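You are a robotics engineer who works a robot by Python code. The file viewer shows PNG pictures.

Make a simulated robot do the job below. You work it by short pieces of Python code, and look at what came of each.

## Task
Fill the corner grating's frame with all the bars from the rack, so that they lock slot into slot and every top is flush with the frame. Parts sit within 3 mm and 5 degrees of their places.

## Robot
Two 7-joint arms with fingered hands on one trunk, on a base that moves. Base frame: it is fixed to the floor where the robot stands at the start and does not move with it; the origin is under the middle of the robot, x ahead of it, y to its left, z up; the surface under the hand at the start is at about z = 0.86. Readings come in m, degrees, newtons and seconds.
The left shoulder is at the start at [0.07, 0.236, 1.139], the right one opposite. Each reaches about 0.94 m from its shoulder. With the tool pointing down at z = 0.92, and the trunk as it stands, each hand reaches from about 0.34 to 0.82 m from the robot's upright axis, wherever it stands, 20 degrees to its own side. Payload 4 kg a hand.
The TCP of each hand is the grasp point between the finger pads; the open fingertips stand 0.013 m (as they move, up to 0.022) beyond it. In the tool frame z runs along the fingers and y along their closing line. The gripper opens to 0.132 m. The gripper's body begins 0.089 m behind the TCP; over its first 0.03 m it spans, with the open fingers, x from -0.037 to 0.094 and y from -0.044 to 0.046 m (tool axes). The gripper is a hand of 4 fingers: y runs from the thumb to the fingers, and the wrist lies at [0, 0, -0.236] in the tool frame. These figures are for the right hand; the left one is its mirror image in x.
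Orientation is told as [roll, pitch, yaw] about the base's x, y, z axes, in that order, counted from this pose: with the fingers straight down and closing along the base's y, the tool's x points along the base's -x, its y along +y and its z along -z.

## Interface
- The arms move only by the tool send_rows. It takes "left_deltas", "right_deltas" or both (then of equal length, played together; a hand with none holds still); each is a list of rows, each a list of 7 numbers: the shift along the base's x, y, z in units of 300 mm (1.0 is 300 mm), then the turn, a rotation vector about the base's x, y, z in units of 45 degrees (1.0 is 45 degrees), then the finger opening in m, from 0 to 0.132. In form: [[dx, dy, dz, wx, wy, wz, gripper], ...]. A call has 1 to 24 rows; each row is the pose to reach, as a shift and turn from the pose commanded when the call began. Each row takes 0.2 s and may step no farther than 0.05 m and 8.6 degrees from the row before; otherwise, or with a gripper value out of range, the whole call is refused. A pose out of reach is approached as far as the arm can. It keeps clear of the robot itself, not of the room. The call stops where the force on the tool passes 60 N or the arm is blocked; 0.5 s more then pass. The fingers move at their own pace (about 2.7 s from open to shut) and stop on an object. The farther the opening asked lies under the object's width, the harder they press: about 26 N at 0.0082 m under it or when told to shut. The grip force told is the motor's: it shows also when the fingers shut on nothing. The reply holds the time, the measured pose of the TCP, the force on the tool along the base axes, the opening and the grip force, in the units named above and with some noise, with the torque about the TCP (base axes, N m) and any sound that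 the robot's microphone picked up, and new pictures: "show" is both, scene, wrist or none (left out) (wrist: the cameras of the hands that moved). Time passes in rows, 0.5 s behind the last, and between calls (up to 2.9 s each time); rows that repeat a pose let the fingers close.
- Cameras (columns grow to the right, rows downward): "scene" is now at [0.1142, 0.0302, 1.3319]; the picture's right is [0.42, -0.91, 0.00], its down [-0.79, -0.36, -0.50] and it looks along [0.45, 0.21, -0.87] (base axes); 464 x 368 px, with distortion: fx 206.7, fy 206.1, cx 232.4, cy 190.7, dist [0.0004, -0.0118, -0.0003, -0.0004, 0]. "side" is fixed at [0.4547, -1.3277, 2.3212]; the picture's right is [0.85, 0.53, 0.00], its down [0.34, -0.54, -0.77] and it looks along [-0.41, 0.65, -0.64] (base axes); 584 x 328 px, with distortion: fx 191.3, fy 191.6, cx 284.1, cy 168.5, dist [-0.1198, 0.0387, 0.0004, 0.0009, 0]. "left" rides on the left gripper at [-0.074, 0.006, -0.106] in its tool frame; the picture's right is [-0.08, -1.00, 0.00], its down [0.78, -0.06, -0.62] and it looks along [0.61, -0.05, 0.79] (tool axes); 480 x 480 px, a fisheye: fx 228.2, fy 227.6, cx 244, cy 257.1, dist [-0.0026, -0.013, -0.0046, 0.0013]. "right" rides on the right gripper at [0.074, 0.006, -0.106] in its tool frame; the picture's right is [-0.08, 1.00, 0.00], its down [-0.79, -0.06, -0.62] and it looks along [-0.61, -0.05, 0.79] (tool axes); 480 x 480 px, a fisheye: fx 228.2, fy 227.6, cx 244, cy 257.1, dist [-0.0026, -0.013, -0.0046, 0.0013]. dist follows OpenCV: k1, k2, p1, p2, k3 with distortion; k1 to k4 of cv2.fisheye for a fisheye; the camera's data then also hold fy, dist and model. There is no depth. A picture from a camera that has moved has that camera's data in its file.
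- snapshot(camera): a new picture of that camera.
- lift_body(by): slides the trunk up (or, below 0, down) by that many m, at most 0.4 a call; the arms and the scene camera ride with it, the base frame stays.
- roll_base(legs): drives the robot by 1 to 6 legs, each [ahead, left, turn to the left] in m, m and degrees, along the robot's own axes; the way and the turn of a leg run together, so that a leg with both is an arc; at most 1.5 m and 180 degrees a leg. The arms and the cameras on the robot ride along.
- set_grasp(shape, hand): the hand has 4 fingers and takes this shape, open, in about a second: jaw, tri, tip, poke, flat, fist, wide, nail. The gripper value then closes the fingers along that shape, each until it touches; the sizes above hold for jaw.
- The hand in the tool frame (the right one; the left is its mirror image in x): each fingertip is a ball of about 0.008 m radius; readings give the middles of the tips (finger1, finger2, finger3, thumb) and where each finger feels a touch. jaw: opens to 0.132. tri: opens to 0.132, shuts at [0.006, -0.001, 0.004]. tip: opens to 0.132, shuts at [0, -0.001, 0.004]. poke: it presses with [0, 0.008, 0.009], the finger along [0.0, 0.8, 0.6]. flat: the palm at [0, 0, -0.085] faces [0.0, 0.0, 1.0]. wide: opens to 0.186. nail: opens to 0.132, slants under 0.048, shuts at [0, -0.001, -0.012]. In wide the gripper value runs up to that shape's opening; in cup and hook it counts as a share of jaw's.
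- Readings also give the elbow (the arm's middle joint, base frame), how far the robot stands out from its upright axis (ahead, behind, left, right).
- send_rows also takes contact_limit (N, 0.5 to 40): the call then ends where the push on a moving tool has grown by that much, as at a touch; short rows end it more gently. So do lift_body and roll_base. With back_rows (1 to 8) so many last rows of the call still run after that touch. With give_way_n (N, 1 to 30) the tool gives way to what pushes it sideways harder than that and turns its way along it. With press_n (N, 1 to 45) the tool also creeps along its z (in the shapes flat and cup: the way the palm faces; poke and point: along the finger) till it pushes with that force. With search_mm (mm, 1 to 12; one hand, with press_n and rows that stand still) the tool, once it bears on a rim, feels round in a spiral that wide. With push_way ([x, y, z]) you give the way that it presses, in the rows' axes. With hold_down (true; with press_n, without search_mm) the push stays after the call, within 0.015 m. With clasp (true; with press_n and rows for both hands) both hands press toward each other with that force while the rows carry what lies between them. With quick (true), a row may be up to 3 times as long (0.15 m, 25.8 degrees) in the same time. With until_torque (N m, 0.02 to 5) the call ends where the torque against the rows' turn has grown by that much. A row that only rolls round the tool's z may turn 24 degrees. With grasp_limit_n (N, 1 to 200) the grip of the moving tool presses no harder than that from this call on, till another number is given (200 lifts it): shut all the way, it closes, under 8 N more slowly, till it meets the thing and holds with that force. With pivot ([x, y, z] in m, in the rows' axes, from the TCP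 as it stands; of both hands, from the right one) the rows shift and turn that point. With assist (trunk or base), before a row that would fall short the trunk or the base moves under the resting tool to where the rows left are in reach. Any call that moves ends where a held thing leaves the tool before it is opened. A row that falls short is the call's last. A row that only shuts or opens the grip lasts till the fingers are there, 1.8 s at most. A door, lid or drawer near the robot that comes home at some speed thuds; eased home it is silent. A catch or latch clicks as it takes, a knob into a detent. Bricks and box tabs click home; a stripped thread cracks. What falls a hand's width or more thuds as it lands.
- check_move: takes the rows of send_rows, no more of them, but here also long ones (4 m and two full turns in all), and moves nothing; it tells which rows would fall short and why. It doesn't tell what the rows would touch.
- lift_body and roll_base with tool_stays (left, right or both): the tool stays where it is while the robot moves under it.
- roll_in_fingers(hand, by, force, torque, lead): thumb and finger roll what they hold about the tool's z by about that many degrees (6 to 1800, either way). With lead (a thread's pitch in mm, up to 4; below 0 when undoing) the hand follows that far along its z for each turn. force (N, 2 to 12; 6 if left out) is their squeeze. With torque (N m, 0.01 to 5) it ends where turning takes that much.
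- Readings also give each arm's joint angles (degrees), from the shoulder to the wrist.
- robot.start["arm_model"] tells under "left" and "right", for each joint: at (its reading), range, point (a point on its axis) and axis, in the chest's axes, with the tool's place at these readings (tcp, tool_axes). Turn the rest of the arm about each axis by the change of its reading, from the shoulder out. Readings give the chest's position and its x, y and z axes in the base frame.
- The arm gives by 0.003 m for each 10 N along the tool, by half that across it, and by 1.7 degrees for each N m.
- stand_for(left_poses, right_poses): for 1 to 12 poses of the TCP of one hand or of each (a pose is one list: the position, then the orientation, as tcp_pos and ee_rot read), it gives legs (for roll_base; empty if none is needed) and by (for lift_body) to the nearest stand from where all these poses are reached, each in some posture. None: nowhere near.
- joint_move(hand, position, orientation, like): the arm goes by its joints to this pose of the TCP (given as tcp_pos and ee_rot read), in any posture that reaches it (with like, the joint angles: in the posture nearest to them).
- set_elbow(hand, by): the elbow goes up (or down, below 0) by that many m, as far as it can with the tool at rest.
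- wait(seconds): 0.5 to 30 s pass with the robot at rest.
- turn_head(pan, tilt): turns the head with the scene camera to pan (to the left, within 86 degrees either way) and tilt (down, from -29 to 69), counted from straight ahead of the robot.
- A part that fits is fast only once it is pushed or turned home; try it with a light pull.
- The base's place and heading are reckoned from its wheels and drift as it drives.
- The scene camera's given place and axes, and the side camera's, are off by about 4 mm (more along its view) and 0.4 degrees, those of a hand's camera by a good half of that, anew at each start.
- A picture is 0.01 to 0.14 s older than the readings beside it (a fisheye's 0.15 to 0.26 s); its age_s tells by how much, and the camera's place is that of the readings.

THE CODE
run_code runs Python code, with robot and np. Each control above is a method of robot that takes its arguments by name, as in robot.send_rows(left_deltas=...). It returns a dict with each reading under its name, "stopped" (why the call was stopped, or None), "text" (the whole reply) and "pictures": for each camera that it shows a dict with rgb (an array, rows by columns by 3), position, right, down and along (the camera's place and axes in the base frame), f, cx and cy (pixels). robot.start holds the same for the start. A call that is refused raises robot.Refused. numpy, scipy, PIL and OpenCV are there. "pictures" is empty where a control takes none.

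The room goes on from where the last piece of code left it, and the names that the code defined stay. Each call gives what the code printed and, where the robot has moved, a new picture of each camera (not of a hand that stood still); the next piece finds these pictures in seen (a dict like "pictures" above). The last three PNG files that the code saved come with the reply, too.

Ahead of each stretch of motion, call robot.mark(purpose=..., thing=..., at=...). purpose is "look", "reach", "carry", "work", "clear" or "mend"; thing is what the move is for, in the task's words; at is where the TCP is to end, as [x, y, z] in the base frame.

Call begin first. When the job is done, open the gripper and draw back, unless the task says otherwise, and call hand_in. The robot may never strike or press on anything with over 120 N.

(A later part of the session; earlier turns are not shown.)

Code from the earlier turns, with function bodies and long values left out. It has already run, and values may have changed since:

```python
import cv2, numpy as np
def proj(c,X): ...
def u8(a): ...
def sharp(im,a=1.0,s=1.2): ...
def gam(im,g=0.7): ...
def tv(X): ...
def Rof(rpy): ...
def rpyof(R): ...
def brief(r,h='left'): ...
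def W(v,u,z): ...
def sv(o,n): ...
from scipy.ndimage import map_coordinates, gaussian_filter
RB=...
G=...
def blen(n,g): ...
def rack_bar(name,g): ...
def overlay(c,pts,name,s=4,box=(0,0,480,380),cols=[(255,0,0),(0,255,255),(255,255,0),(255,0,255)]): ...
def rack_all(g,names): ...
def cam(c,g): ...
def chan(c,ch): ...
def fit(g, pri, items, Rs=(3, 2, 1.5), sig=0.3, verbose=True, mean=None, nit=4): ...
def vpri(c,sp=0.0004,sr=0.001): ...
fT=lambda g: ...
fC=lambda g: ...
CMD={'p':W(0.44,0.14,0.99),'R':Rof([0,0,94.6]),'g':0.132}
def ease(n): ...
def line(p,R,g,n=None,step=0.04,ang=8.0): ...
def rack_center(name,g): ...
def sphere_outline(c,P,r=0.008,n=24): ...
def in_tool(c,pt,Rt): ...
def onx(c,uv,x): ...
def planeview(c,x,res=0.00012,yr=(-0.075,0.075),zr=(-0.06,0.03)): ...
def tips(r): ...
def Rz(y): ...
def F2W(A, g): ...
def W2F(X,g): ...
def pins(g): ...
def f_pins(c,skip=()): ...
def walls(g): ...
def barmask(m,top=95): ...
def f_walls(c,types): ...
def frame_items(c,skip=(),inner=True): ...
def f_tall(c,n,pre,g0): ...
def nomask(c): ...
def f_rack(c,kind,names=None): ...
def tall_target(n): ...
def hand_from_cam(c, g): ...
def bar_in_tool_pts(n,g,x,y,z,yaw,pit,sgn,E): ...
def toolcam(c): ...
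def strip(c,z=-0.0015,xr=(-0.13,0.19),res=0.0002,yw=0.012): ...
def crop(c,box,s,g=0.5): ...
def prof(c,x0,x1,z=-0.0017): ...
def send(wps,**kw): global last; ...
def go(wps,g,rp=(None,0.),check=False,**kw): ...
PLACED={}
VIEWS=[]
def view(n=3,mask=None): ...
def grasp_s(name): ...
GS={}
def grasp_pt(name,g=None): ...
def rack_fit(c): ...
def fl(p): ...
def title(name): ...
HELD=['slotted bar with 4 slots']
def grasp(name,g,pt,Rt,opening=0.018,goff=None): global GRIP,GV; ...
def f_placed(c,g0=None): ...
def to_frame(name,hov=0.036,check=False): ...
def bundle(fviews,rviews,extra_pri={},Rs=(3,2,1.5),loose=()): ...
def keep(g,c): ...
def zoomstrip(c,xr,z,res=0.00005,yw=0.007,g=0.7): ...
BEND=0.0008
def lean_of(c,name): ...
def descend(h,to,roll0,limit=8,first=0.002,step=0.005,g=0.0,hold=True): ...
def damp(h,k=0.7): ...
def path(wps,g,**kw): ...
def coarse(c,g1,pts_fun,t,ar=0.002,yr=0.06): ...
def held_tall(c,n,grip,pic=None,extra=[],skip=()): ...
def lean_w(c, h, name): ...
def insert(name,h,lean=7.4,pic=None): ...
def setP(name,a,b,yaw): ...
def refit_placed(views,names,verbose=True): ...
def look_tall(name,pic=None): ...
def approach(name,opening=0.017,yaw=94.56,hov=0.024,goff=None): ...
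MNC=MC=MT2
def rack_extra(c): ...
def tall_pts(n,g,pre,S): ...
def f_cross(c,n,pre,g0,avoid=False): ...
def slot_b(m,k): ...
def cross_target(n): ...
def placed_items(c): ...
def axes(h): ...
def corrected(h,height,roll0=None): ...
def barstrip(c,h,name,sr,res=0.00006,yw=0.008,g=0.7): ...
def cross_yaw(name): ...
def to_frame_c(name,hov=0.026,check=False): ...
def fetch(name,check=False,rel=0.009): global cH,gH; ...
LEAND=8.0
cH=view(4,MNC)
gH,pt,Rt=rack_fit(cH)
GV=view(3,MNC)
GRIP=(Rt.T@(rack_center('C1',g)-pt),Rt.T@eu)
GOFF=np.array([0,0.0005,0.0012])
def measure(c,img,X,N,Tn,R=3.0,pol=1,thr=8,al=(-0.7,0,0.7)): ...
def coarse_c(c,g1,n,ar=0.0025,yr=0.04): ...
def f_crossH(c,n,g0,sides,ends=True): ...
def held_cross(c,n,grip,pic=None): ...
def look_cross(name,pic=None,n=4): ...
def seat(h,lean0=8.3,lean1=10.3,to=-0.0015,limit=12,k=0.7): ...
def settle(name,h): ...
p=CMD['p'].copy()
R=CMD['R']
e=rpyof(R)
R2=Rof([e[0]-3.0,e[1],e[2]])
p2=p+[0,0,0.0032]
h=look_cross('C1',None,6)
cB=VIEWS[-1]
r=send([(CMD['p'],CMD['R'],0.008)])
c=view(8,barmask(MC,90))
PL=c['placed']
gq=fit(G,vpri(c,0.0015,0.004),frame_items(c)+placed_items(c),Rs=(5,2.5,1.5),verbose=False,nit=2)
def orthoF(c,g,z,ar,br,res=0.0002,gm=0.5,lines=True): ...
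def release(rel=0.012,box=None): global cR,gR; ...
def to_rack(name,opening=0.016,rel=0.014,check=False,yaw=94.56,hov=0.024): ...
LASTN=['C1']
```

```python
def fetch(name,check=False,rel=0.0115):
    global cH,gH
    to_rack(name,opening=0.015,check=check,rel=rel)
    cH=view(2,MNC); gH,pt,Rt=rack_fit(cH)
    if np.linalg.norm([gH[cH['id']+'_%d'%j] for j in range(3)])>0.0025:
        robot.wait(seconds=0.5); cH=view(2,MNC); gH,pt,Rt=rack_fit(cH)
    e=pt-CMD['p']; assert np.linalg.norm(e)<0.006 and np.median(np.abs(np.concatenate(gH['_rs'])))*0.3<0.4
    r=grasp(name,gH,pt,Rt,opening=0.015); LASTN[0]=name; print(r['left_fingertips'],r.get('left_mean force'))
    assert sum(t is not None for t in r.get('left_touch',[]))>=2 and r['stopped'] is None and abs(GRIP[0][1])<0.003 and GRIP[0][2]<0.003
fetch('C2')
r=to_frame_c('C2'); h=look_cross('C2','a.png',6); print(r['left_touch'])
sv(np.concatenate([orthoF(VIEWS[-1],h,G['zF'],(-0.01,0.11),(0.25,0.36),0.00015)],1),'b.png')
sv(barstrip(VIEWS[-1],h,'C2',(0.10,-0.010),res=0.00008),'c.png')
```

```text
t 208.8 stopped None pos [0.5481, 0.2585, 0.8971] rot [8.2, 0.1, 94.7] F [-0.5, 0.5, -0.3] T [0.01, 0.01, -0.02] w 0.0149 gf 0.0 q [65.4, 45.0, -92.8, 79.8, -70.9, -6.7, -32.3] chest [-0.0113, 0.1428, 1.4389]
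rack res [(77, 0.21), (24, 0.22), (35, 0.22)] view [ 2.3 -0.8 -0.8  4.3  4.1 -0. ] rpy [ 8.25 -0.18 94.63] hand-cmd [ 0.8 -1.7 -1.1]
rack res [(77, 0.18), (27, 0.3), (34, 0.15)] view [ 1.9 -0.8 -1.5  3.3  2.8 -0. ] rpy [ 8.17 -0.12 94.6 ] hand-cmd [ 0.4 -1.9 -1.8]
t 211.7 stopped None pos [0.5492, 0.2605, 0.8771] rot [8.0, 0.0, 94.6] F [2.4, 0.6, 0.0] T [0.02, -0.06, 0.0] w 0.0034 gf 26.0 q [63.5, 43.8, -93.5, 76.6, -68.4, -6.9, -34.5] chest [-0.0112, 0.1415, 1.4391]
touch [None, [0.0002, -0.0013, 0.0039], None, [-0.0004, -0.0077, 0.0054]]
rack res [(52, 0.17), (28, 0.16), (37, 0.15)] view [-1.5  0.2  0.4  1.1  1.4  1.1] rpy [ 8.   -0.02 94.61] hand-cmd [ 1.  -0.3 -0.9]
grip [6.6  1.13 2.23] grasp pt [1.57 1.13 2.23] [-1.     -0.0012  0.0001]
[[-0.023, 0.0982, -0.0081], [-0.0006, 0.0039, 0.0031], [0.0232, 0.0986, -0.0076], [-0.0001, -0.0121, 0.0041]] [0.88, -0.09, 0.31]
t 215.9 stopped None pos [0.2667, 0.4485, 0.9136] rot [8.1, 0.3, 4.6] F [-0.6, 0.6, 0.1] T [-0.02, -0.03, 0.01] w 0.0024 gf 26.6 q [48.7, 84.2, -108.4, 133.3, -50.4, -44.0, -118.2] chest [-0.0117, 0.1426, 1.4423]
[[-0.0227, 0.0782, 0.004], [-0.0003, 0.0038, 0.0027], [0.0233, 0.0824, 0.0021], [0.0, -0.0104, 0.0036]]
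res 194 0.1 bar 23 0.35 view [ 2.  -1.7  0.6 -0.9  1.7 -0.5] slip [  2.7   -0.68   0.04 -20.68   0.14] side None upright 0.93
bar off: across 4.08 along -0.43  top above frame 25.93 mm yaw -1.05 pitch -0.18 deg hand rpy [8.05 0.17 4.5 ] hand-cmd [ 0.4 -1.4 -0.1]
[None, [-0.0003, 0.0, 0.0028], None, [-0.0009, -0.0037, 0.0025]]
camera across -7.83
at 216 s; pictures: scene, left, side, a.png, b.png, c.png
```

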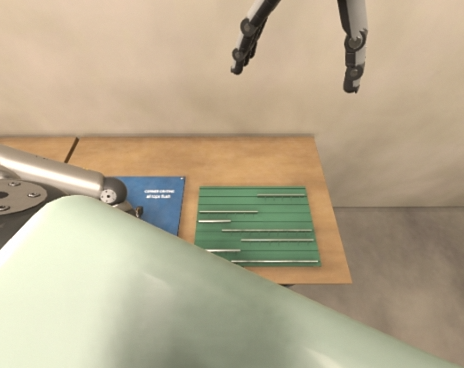

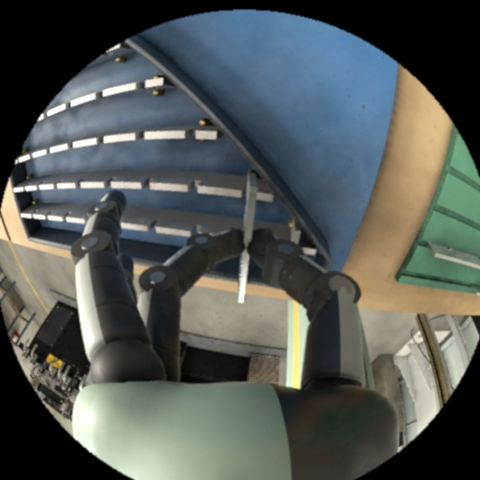

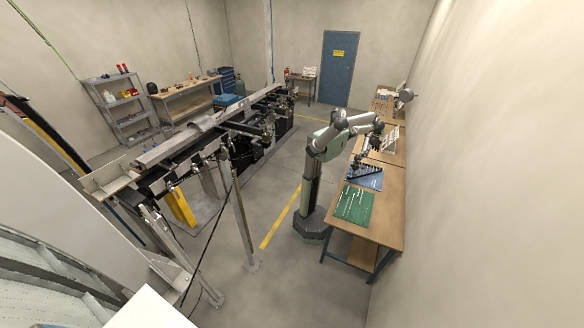

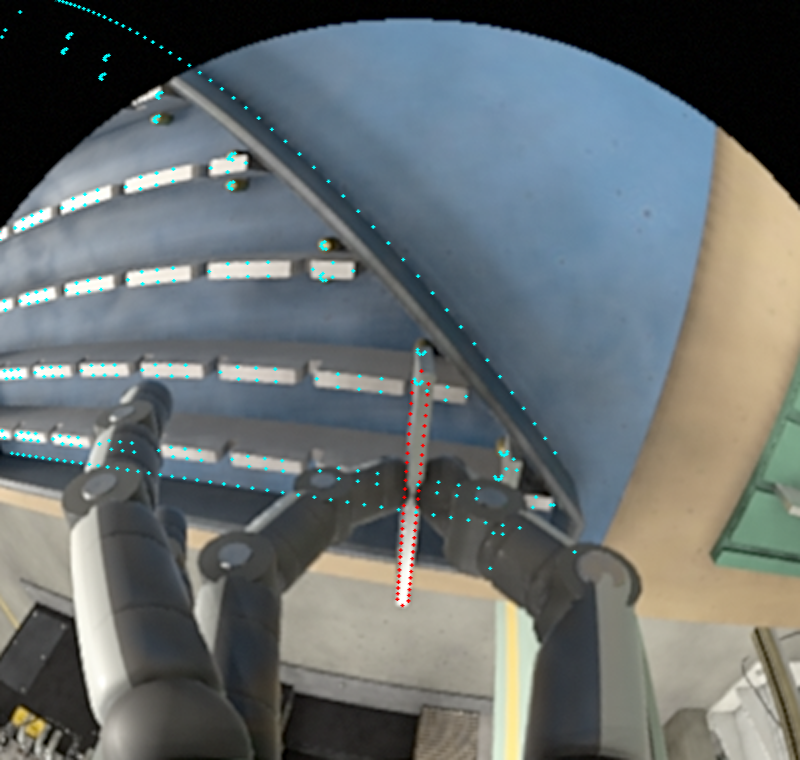

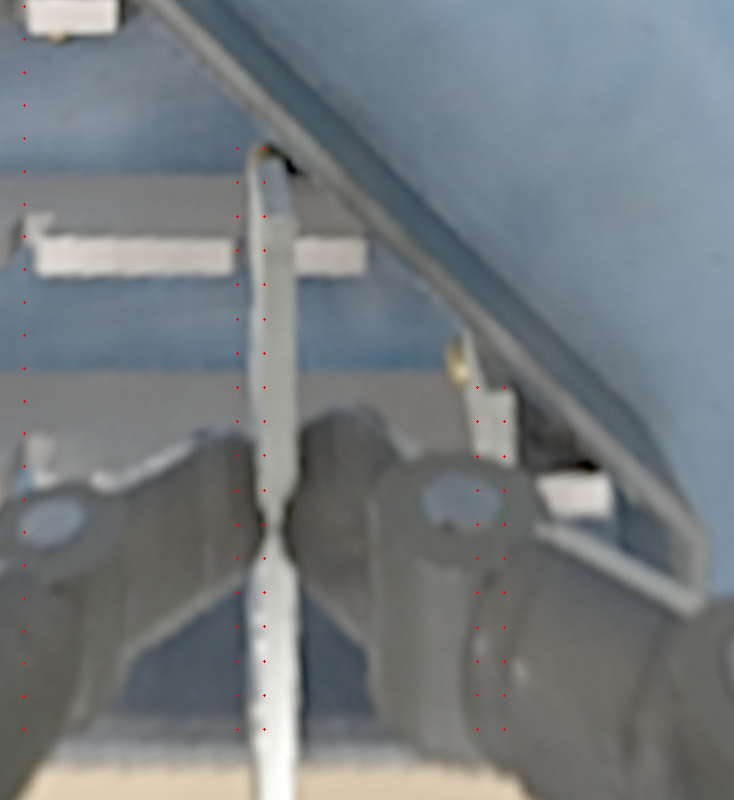

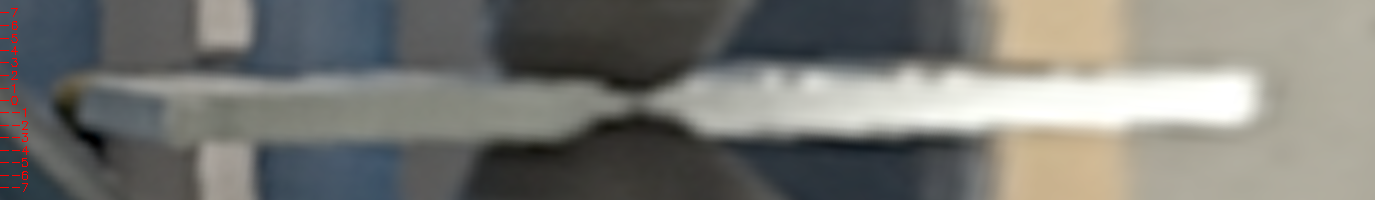

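```python
SIDE=[1]
def held_cross(c,n,grip,pic=None):
    vp=vpri(c,0.0015,0.004); items=frame_items(c)+placed_items(c)
    g1=fit(G,vp,items,Rs=(5,2.5,1.5),verbose=False,nit=2)
    pt,Rt=hand_from_cam(c,g1)
    A=W2F(pt+Rt@grip[0],g1); ax=W2F(pt+Rt@(grip[0]+grip[1]),g1)-A
    if ax[0]<0: ax=-ax
    g1.update(Hsw=True,Ha=A[1],Hb=A[0],Hz=A[2],Hyaw=np.arctan2(ax[1],ax[0]),Hpit=ax[2],biasH=0.2); g0=dict(g1); L=blen(n,G)
    da,dy=coarse_c(c,g1,n,ar=0.0045); g1['Ha']+=da; g1['Hyaw']+=dy; sq=np.sign(Rt[:,1]@axes(g1)[0]); se=sq*SIDE[0]
    cb=nomask(c); cb['mask']=np.zeros((480,480),np.uint8); cb['mask'][228:264]=1
    hp=dict(Ha=.002,Hb=.0003,Hz=.0001,Hyaw=.01,Hpit=.002)
    g2=fit(g1,hp,[(cb,f_crossH(c,n,g1,(se,)),'R',0,'biasH')],Rs=(3,2),verbose=False,nit=2)
    cc=cam(c,g2); X,N,Tn=f_crossH(c,n,g2,(-se,),False)(g2); y,nn,ok,st=measure(cb if False else nomask(cc),None,X+0.5*N,N,Tn,2.5,0); ok&=cb['mask'][np.clip(y[:,1].astype(int),0,479),0]==0
    wd=np.sum((y-proj(cc,X))*nn,1)/np.sum((proj(cc,X+N)-proj(cc,X))*nn,1); ok&=(y[:,1]<300)
    qc=sq*((cc['position']-tall_pts(n,g2,'H',np.array([[L/2,0]]))[0])@axes(g2)[0])
    rs=np.concatenate(g1['_rs']); print('res',len(rs),round(float(np.median(np.abs(rs))*0.3),2),'bar',len(g2['_rs'][0]),round(float(np.median(np.abs(g2['_rs'][0]))*0.3),2),'view',np.round([g1[k]*1e3 for k in vp],1),'slip',np.round([(g2[k]-g0[k])*1e3 for k in hp],2),'side',np.round(np.percentile(wd[ok],[20,50,80]),2) if ok.any() else None,'upright',round((-SIDE[0]*qc*1e3-2)*0.16,2))
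    a,b=cross_target(n)
    g2['off']=(g2['Ha']-a,g2['Hb']-b,g2['Hz']-G['zF'],g2['Hyaw'],g2['Hpit']); g2['pt'],g2['Rt']=pt,Rt; g2['stale']=np.linalg.norm([g1[k] for k in vp][:3])
    print('bar off: across %.2f along %.2f  top above frame %.2f mm yaw %.2f pitch %.2f deg'%(*(np.array(g2['off'][:3])*1e3),*np.degrees(g2['off'][3:])),'hand rpy',rpyof(Rt).round(2),'hand-cmd',np.round((pt-CMD['p'])*1e3,1))
    if pic:
        overlay(c,[proj(cc,f_crossH(cc,n,g2,(1,-1))(g2)[0])]+[np.concatenate([proj(cc,i[1](g2)[0]) for i in items])],pic,2,(40,0,440,380))
    return g2
SIDE=[-1]
h=held_cross(VIEWS[-1],2,GRIP)
ln=np.sin(np.radians(2.0))
p1,R1=corrected(h,0.0235,ln); p0,R0c=CMD['p'],CMD['R']; p2,_=corrected(h,0.0135,ln)
rows=line(p1,R1,0.0,n=2)+[(p1+(p2-p1)*f,R1,0.0) for f in (0.5,0.94,1)]
r=send(rows,contact_limit=6); brief(r); print(r['left_fingertips'],r['left_touch'])
h=look_cross('C2',None,6)
sv(barstrip(VIEWS[-1],h,'C2',(0.10,-0.010),res=0.00008),'c.png')
```

```text
res 194 0.1 bar 22 0.14 view [ 2.  -1.7  0.6 -0.9  1.7 -0.5] slip [ 3.25 -0.69  0.04  0.82  0.25] side [-0.21  0.64  1.21] upright -1.49
bar off: across 4.62 along -0.45  top above frame 25.93 mm yaw 0.18 pitch -0.17 deg hand rpy [8.05 0.17 4.5 ] hand-cmd [ 0.4 -1.4 -0.1]
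t 217.4 stopped None pos [0.2691, 0.4528, 0.903] rot [2.0, -0.1, 4.6] F [-0.2, -1.0, -0.1] T [-0.02, 0.03, 0.01] w 0.0024 gf 25.5 q [45.6, 89.8, -110.4, 131.0, -33.8, -38.3, -134.0] chest [-0.0119, 0.1427, 1.4423]
[[-0.0227, 0.0782, 0.004], [-0.0003, 0.0038, 0.0027], [0.0233, 0.0824, 0.0021], [0.0, -0.0104, 0.0036]] [None, [0.0002, 0.0002, 0.0029], None, [-0.0001, -0.0042, 0.0038]]
res 132 0.1 bar 20 0.18 view [ 0.9 -2.   0.5 -0.5 -0.6  0.2] slip [ 3.31 -0.61  0.02 -5.51  0.43] side [0.41 0.84 0.99] upright 0.32
bar off: across 0.34 along 0.36  top above frame 14.07 mm yaw -0.18 pitch 0.17 deg hand rpy [ 2.11 -0.15  4.5 ] hand-cmd [ 0.7 -1.6  0.8]
camera across 3.99
at 217 s; pictures: scene, left, side, c.png
```

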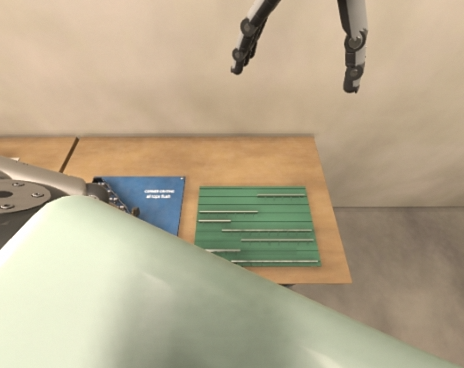

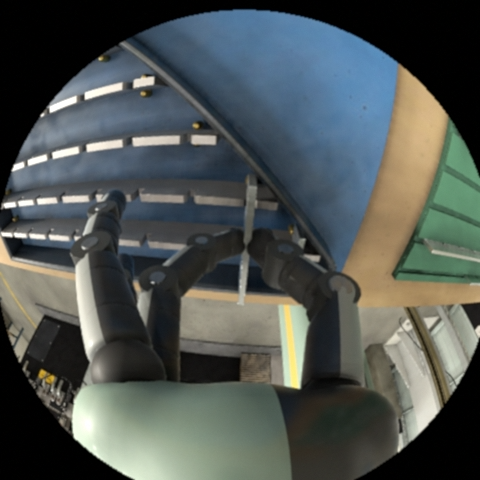

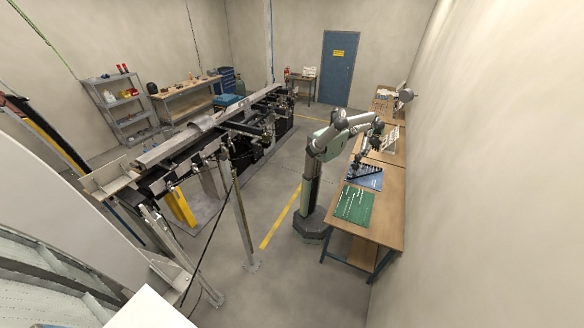

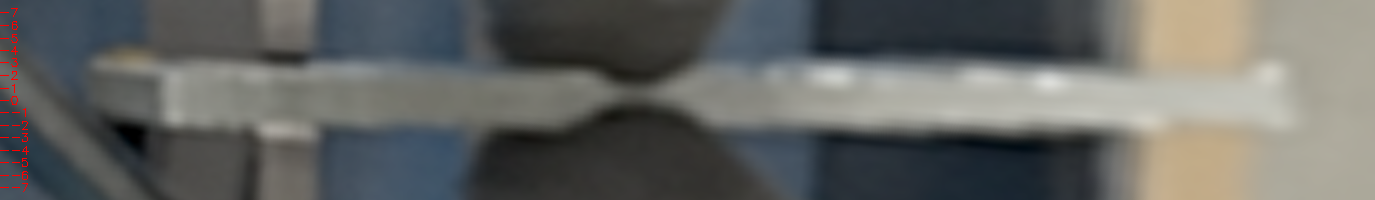

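```python
o=h['off']; h['off']=(o[0],-0.0009,o[2],o[3],np.radians(-2.0))
def seat(h,lean0=8.3,lean1=9.3,to=-0.001,limit=12,k=0.8,ztilt=0.007):
    o=h['off']; hd=dict(h); hd['off']=(o[0]*k,o[1]*k,o[2],o[3]*k,o[4]); z0=o[2]; rows=[]
    hs=np.linspace(z0-0.0003,to,max(2,int(np.ceil((z0-to)/0.004))+1))
    for z in hs:
        f=np.clip((ztilt-z)/(ztilt-0.001),0,1); p,R=corrected(hd,z,np.sin(np.radians(lean0+f*(lean1-lean0)))); rows.append((p,R,0.0))
    r=send(rows+[rows[-1]],contact_limit=limit); brief(r); print(r['left_fingertips'],r['left_touch'],[l for l in r['text'].split('\n') if 'sound' in l or 'hear' in l]); return r
r=seat(h,1.5,6.0,to=0.0,k=1.0,ztilt=0.006)
h=look_cross('C2','a.png',6)
sv(barstrip(VIEWS[-1],h,'C2',(0.10,-0.010),res=0.00008),'c.png')
```

```text
t 218.8 stopped None pos [0.269, 0.4513, 0.8894] rot [5.9, -1.9, 4.3] F [-2.3, -1.7, 2.0] T [0.13, -0.01, -0.04] w 0.0024 gf 26.1 q [44.4, 84.9, -110.9, 129.8, -35.2, -44.8, -130.0] chest [-0.0119, 0.1428, 1.442]
[[-0.0227, 0.0782, 0.004], [-0.0003, 0.0049, 0.0041], [0.0233, 0.0824, 0.0021], [0.0, -0.0104, 0.0036]] [[-0.0232, 0.0781, 0.01], [-0.001, -0.0003, 0.0031], None, [-0.0003, -0.0043, 0.0035]] []
res 129 0.2 bar 21 0.19 view [ -0.4   1.2   3.3 -23.4  -5.6   0.2] slip [  2.88  -0.46   0.02 -18.66   0.28] side [0.21 0.48 0.68] upright -0.49
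bar off: across -0.22 along 0.20  top above frame 2.95 mm yaw -0.83 pitch 2.18 deg hand rpy [ 4.49 -2.17  4.4 ] hand-cmd [-0.5 -1.8  3.6]
res 131 0.16 bar 21 0.14 view [-0.1 -1.2  1.3 -3.  -2.9  1.1] slip [  2.81  -0.48   0.02 -17.68   0.3 ] side [0.14 0.31 0.51] upright -0.87
bar off: across -0.14 along 0.08  top above frame 1.11 mm yaw -0.77 pitch 2.13 deg hand rpy [ 5.7  -2.13  4.39] hand-cmd [-0.6 -2.1  1.7]
camera across -3.44
at 219 s; pictures: scene, left, side, a.png, c.png
```

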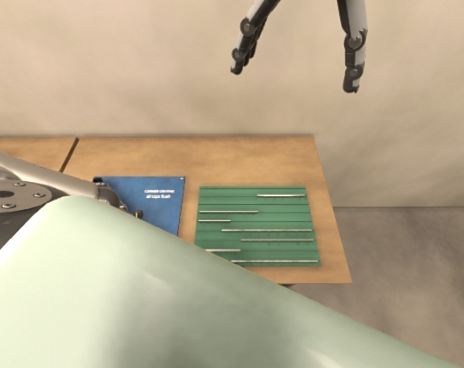

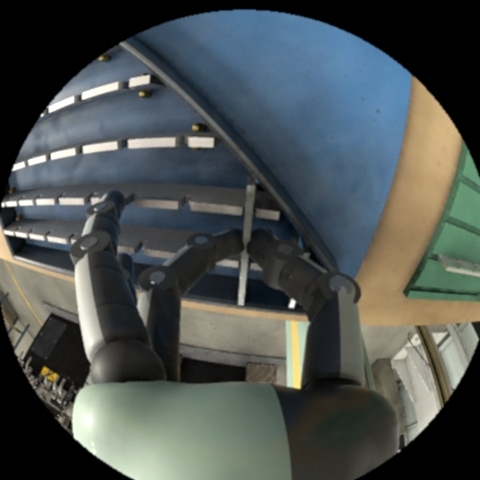

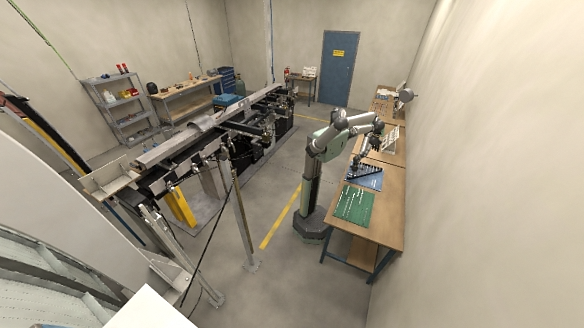

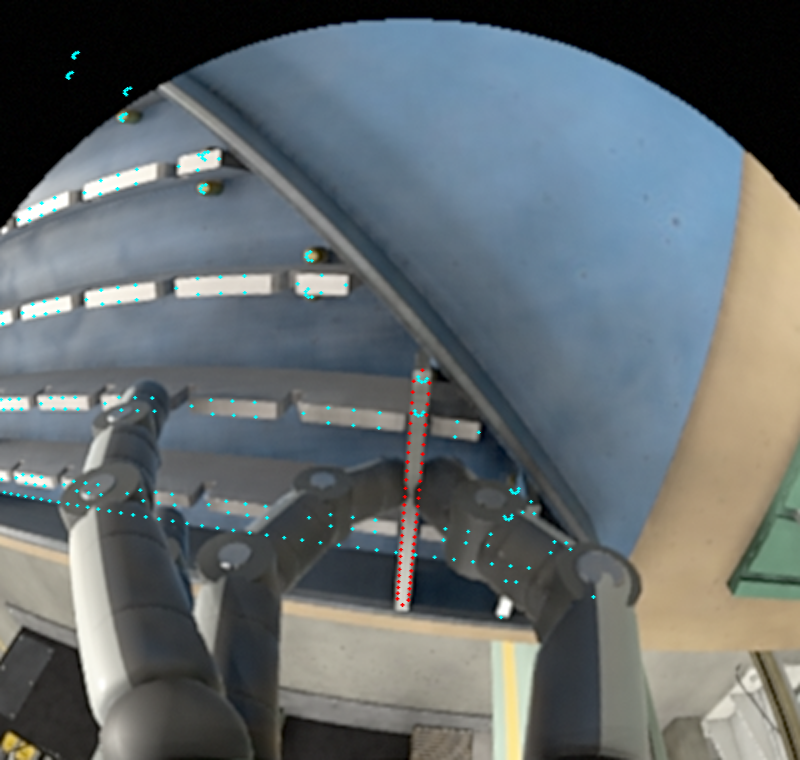

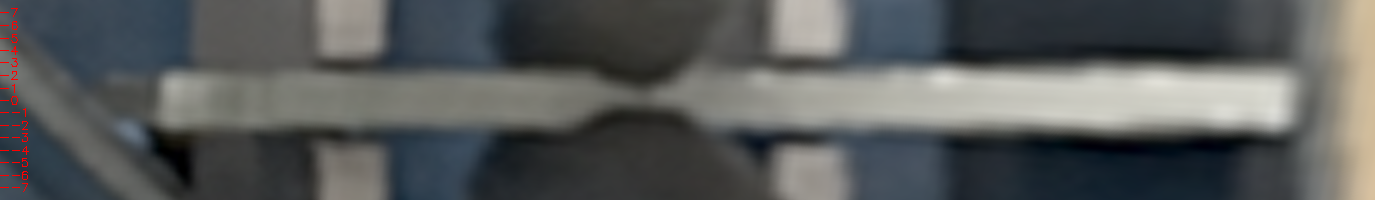

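```python
settle('C2',h); release(0.0115)
sv(orthoF(cR,gR,G['zF'],(-0.01,0.11),(0.25,0.36),0.00018),'b.png')
LEAND=2.0; GOFF=np.array([0,-0.0005,-0.0003])
fetch('C3')
sv(strip(GV,xr=(-0.08,0.08),res=0.00012,z=GRIP[0][2],yw=0.012),'c.png')
```

```text
released 0.0099 [0.6, 0.9, 1.6] [[-0.0227, 0.0788, 0.0096], None, None, None]
t 224.3 stopped None pos [0.3963, 0.2187, 0.8956] rot [2.3, 0.0, 94.3] F [0.1, -0.8, 0.4] T [-0.01, -0.01, 0.0] w 0.0155 gf 0.0 q [59.2, 47.9, -96.3, 112.1, -69.4, -27.6, -5.9] chest [-0.0116, 0.1426, 1.4392]
rack res [(107, 0.13), (20, 0.09), (52, 0.06)] view [-0.4  0.1  3.9  0.4  1.   0.3] rpy [ 2.3  -0.05 94.41] hand-cmd [-0.6 -1.   3.3]
rack res [(99, 0.11), (20, 0.09), (53, 0.06)] view [-0.6 -0.1  0.  -0.3  1.1 -0.8] rpy [ 2.25  0.04 94.31] hand-cmd [-0.7 -1.1 -0.4]
t 227.4 stopped None pos [0.3971, 0.2198, 0.8733] rot [1.9, 0.1, 94.8] F [-0.5, 0.1, 1.8] T [0.01, 0.01, 0.01] w 0.002 gf 25.5 q [56.8, 47.1, -97.1, 108.7, -65.7, -29.3, -9.1] chest [-0.0118, 0.1422, 1.4392]
touch [None, [-0.0001, 0.0014, 0.0036], None, [0.0, -0.0026, 0.0029]]
rack res [(82, 0.22), (24, 0.12), (49, 0.1)] view [ 0.1  0.9  0.3  1.  -2.2  0.7] rpy [ 1.65  0.05 94.88] hand-cmd [-0.4 -1.6 -0.9]
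grip [-4.48 -0.24 -0.77] grasp pt [-0.48 -0.22 -0.77] [-1.     -0.0058 -0.0011]
[[-0.0233, 0.0944, -0.0056], [-0.0002, 0.0065, 0.0046], [0.0236, 0.0932, -0.0053], [0.0008, -0.0091, 0.0022]] [0.89, 0.34, 3.64]
at 227 s; pictures: scene, left, side, b.png, c.png
```

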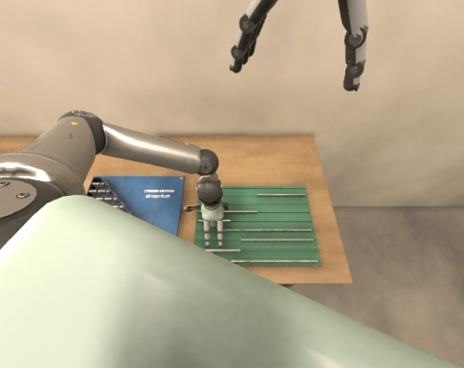

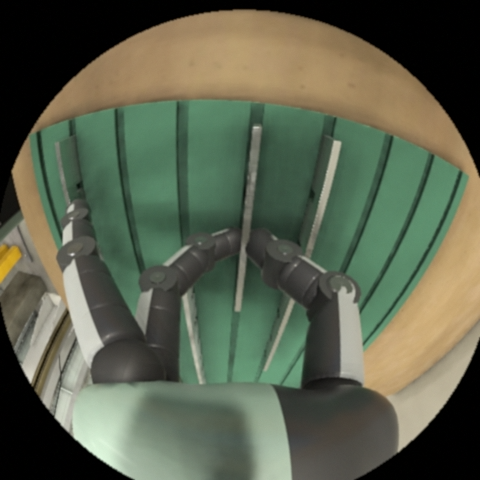

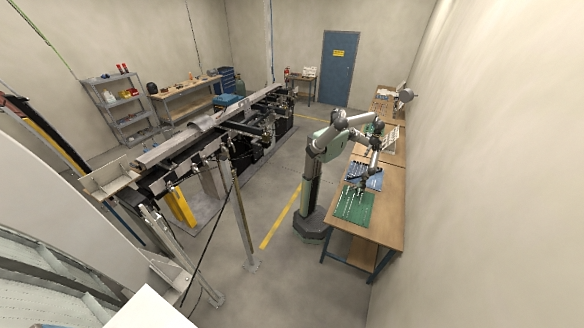

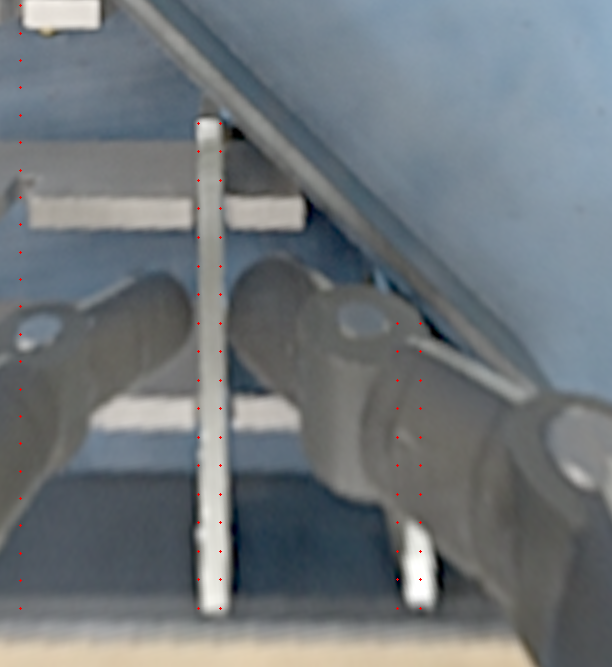

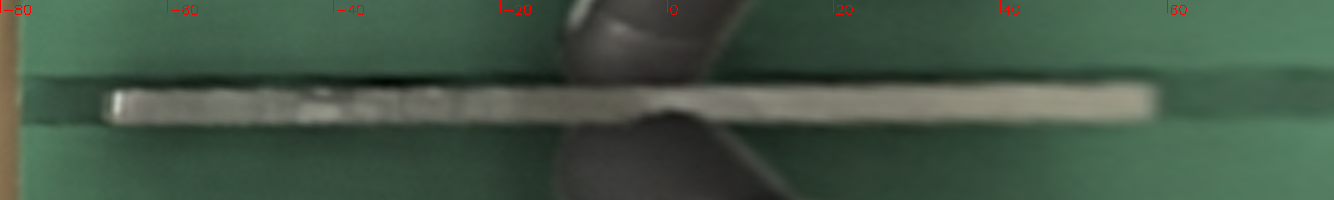

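```python
def cross_target(n):
    k=9-n; bs=[slot_b(m,k) for m in range(9,9-n,-1)]
    return 0.5*(min(bs)+max(bs)), G['r0']+0.0004-G['a']+blen(n,G)/2
def ends(c,h,name,apply=True):
    n=RB[name][2]; L=blen(n,G); cc=cam(c,h); out={}
    sc=(cc['position']-tall_pts(n,h,'H',np.array([[0.,0]]))[0])@axes(h)[1]; H=cc['position'][2]-h['Hz']
    sg_=(h['pt']-tall_pts(n,h,'H',np.array([[0.,0]]))[0])@axes(h)[1]
    for e,sgn in ((0,-1),(L,1)):
        far=abs(e-sc)>0.06; w=0.003+0.05*abs(e-sc)*far
        ss=e+sgn*np.arange(-w,w,0.0001); x=[proj(cc,tall_pts(n,h,'H',np.c_[ss,np.full(len(ss),q)])) for q in (-0.0007,0,0.0007)]
        if np.hypot(*(x[1][-1]-[244,257]))>242 or x[1][:,1].max()>378: continue
        pr=np.stack([np.mean([map_coordinates(chan(c,ch),[y[:,1],y[:,0]],order=3) for y in x],0) for ch in 'RGB'],1)
        pxs=np.linalg.norm(x[1][-1]-x[1][0])/len(ss); k=max(1,int(round(0.5/pxs)))
        d=np.linalg.norm(pr[2*k:]-pr[:-2*k],axis=1); s_=ss[k:-k]; i=np.argmax(d*np.exp(-0.5*((s_-e)/w)**2)); m=(np.abs(np.arange(len(d))-i)<2.5*k); wt=np.clip(d-0.7*d[i],0,None)*m
        out[e]=((wt@s_)/wt.sum()-sgn*0.15/pxs*1e-4,d[i])
    A=[];b=[]
    for e,(s,st) in out.items():
        sd=0.0003*(1+((e-sc)/H)**2)*(1 if st>20 else 2); A.append(np.array([1,(e-sc)*(e-sg_)/H])/sd); b.append((s-e)/sd)
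    A+= [np.array([1/0.0006,0]),np.array([0,1/0.03])]; b+=[0,0]
    dl,th=np.linalg.lstsq(np.array(A),np.array(b),rcond=None)[0]
    print('ends',{round(e*1e3):(round((s-e)*1e3,2),round(st)) for e,(s,st) in out.items()},'-> along %+.2f pitch %+.2f'%((h['off'][1]+dl)*1e3,np.degrees(h['off'][4]+th)))
    if apply: o=h['off']; h['off']=(o[0],o[1]+dl,o[2],o[3],o[4]+th)
    return h
def fullstrip(name,h):
    L=blen(RB[name][2],G); res=max(0.00008,(L+0.024)/1500)
    return barstrip(VIEWS[-1],h,name,(L+0.012,-0.012) if RB[name][3]>0 else (max(-0.012,GS[name]-0.128),L+0.014),res=res)
LEAND=8.0; SIDE=[1]
r=to_frame_c('C3'); h=look_cross('C3','a.png',6); print(r['left_touch']); h=ends(VIEWS[-1],h,'C3')
sv(fullstrip('C3',h),'c.png')
print([round((slot_b(m,6)-cross_target(3)[0])*1e3,2) for m in (9,8,7)])
```

```text
t 231.6 stopped None pos [0.2724, 0.4861, 0.9116] rot [8.1, -0.1, 4.7] F [0.4, -0.7, -0.5] T [0.0, 0.01, 0.02] w 0.0019 gf 26.2 q [48.3, 91.3, -109.8, 131.3, -43.0, -40.2, -129.4] chest [-0.0137, 0.1434, 1.4394]
[[-0.0229, 0.0781, 0.0042], [0.0001, 0.006, 0.0053], [0.0236, 0.078, 0.0043], [0.0008, -0.0091, 0.0022]]
res 178 0.13 bar 33 0.17 view [ 0.2 -1.3  0.5 -2.5 -0.3  0.3] slip [-0.24  0.09  0.03 -1.33 -0.89] side [-0.21  0.18  0.6 ] upright 1.06
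bar off: across 1.29 along 0.25  top above frame 26.77 mm yaw 0.30 pitch -0.02 deg hand rpy [ 7.89 -0.02  4.53] hand-cmd [ 0.3 -1.5  0.7]
[None, [0.0008, 0.0013, 0.0046], None, [0.0, -0.0029, 0.0029]]
ends {0: (np.float64(-1.58), 92), 123: (np.float64(0.09), 138)} -> along +0.21 pitch -1.12
camera across -8.64
[np.float64(0.92), np.float64(0.5), np.float64(-0.92)]
at 232 s; pictures: scene, left, side, a.png, c.png
```

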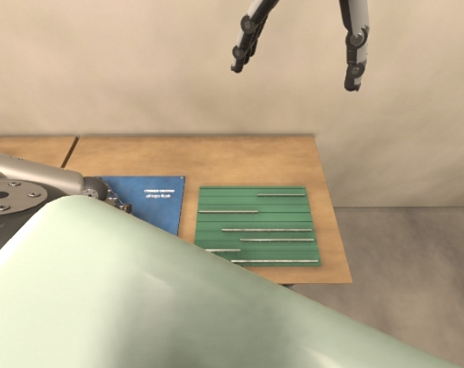

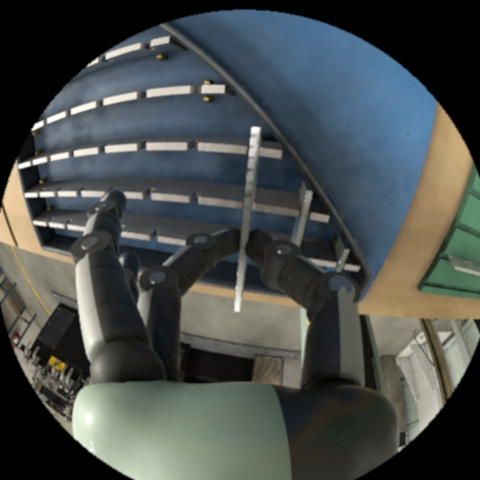

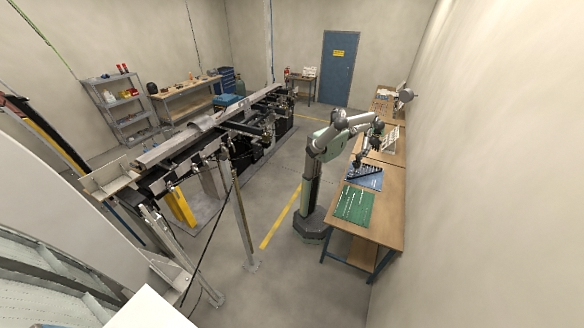

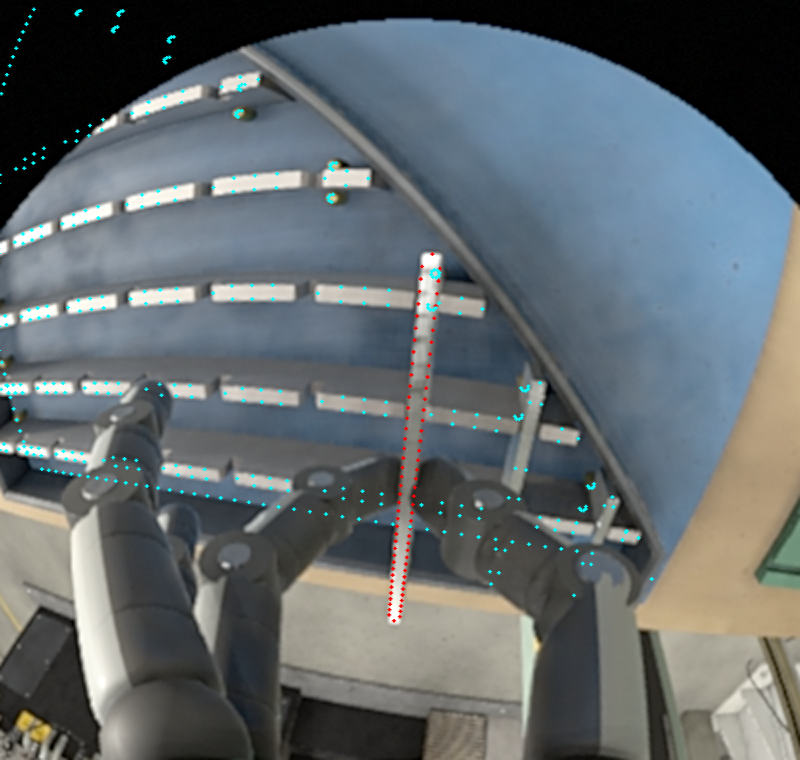

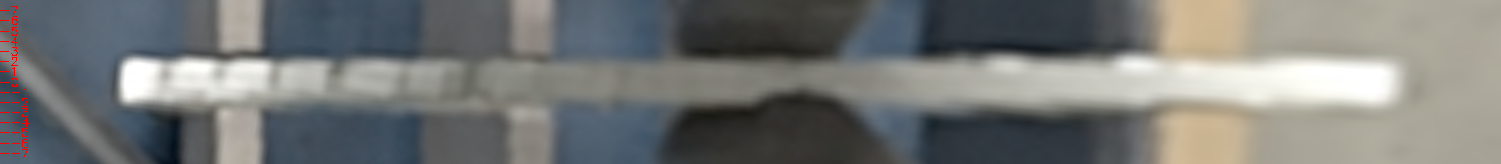

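```python
def end_pos(c,name):
    ct=toolcam(c); n=RB[name][2]; L=blen(n,G); out={}
    for sgn in (-1,1):
        e=GRIP[0][0]+sgn*L/2; far=abs(e+0.075)>0.06; w=0.003+0.05*abs(e+0.075)*far; best=None
        if e<-0.119: continue
        xs=e+sgn*np.arange(-w,w,0.0001); y0=YT.get((c['id'],sgn),GRIP[0][1])
        x=[proj(ct,np.c_[xs,np.full(len(xs),y0+q),np.full(len(xs),GRIP[0][2]+(e-GRIP[0][0])*GRIP[1][2]/GRIP[1][0])]) for q in (-0.0007,0,0.0007)]
        if x[1][:,1].max()>379: continue
        pr=np.stack([np.mean([map_coordinates(chan(c,ch),[y[:,1],y[:,0]],order=3) for y in x],0) for ch in 'RGB'],1)
        pxs=np.linalg.norm(x[1][-1]-x[1][0])/len(xs); k=max(1,int(round(0.5/pxs)))
        d=np.linalg.norm(pr[2*k:]-pr[:-2*k],axis=1); s_=xs[k:-k]; i=np.argmax(d*np.exp(-0.5*((s_-e)/w)**2)); m=(np.abs(np.arange(len(d))-i)<2.5*k); wt=np.clip(d-0.7*d[i],0,None)*m
        out[sgn]=((wt@s_)/wt.sum(),d[i],e)
    return out
YT={}
def ends(c,h,name,apply=True):
    n=RB[name][2]; L=blen(n,G); dirx=np.sign(h['Rt'][:,0]@axes(h)[1])   # +1: tool x points to the short end
    for sgn in (-1,1): YT[(c['id'],sgn)]=(h['Rt'].T@(tall_pts(n,h,'H',np.array([[L/2+dirx*sgn*L/2,0]]))[0]-h['pt']))[1]
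    a,b=end_pos(GV,name),end_pos(c,name); A=[];B=[];H=0.106
    for s in a:
        if s in b:
            e=a[s][2]; sd=0.00025*(1+((e+0.075)/H)**2)*(1 if min(a[s][1],b[s][1])>20 else 2.5); A.append(np.array([1,(e+0.075)*e/H])/sd); B.append((b[s][0]-a[s][0])/sd)
    A+=[np.array([1/0.0004,0]),np.array([0,1/0.03])]; B+=[0,0]
    dl,th=np.linalg.lstsq(np.array(A),np.array(B),rcond=None)[0]   # shift along tool x, far end up
    B0=W2F(h['pt']+h['Rt']@GRIP[0],h); ax=W2F(h['pt']+h['Rt']@(GRIP[0]+GRIP[1]),h)-B0; ax*=np.sign(ax[0])
    al=B0[0]+dirx*dl-cross_target(n)[1]; pit=ax[2]+dirx*th
    print('ends',{s:(round((a[s][0]-a[s][2])*1e3,1),round((b[s][0]-a[s][2])*1e3,1),round(b[s][1])) for s in a if s in b},'-> along %+.2f pitch %+.2f'%(al*1e3,np.degrees(pit)))
    if apply: o=h['off']; h['off']=(o[0],al,o[2],o[3],pit)
    return h
def update_tall(c,n):
    ms=list(range(9,9-n,-1)); pri=vpri(c,0.0015,0.004); pri.update({'PT%db'%m:0.0004 for m in ms})
    g=fit(G,pri,frame_items(c)+placed_items(c),Rs=(5,2.5,1.5),verbose=False,nit=2)
    for m in ms: G['PT%db'%m]=g['PT%db'%m]
    print('tall db',{m:round((g['PT%db'%m]-tall_target(m)[1])*1e3,2) for m in ms})
update_tall(VIEWS[-1],3)
h=held_cross(VIEWS[-1],3,GRIP); h=ends(VIEWS[-1],h,'C3')
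ln=np.sin(np.radians(8.0))
r=descend(h,0.0135,ln,limit=6,first=0.0015,step=0.005); brief(r)
h=look_cross('C3',None,6); h=ends(VIEWS[-1],h,'C3')
sv(fullstrip('C3',h),'c.png')
```

```text
tall db {9: np.float64(0.88), 8: np.float64(0.23), 7: np.float64(-0.63)}
res 176 0.13 bar 33 0.17 view [ 0.2 -1.3  0.4 -1.6  0.1 -0. ] slip [-0.24  0.09  0.03 -1.33 -0.89] side [-0.21  0.18  0.6 ] upright 1.08
bar off: across 1.40 along 0.21  top above frame 26.64 mm yaw 0.32 pitch -0.04 deg hand rpy [7.93 0.   4.51] hand-cmd [ 0.2 -1.4  0.6]
ends {-1: (np.float64(-0.3), np.float64(-0.3), 138), 1: (np.float64(1.4), np.float64(1.7), 92)} -> along +0.05 pitch -0.17
t 232.7 stopped None pos [0.2724, 0.4886, 0.8993] rot [8.1, -0.1, 4.7] F [0.6, 0.5, -0.9] T [0.03, -0.01, -0.03] w 0.0019 gf 25.4 q [47.1, 89.7, -110.7, 129.0, -40.0, -40.2, -131.1] chest [-0.0133, 0.1435, 1.4394]
res 158 0.14 bar 33 0.14 view [ 0.8 -1.   4.7 -2.3 -2.1  1. ] slip [-0.22  0.06  0.03 -0.55 -0.92] side [-0.08  0.3   0.56] upright 1.06
bar off: across -0.18 along 0.31  top above frame 15.72 mm yaw 0.27 pitch 0.01 deg hand rpy [ 7.95 -0.05  4.6 ] hand-cmd [ 0.4 -1.2  2.8]
res 158 0.14 bar 33 0.11 view [ 0.6 -0.4  1.5 -1.9 -1.6  0.3] slip [-0.23  0.08  0.03 -0.11 -0.91] side [-0.06  0.36  0.53] upright 1.08
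bar off: across -0.83 along 0.10  top above frame 12.81 mm yaw 0.34 pitch 0.01 deg hand rpy [ 7.97 -0.05  4.56] hand-cmd [ 0.1 -0.6 -0.1]
ends {-1: (np.float64(-0.3), np.float64(-0.3), 119), 1: (np.float64(1.4), np.float64(1.6), 88)} -> along -0.06 pitch -0.04
camera across -8.73
at 233 s; pictures: scene, left, side, c.png
```

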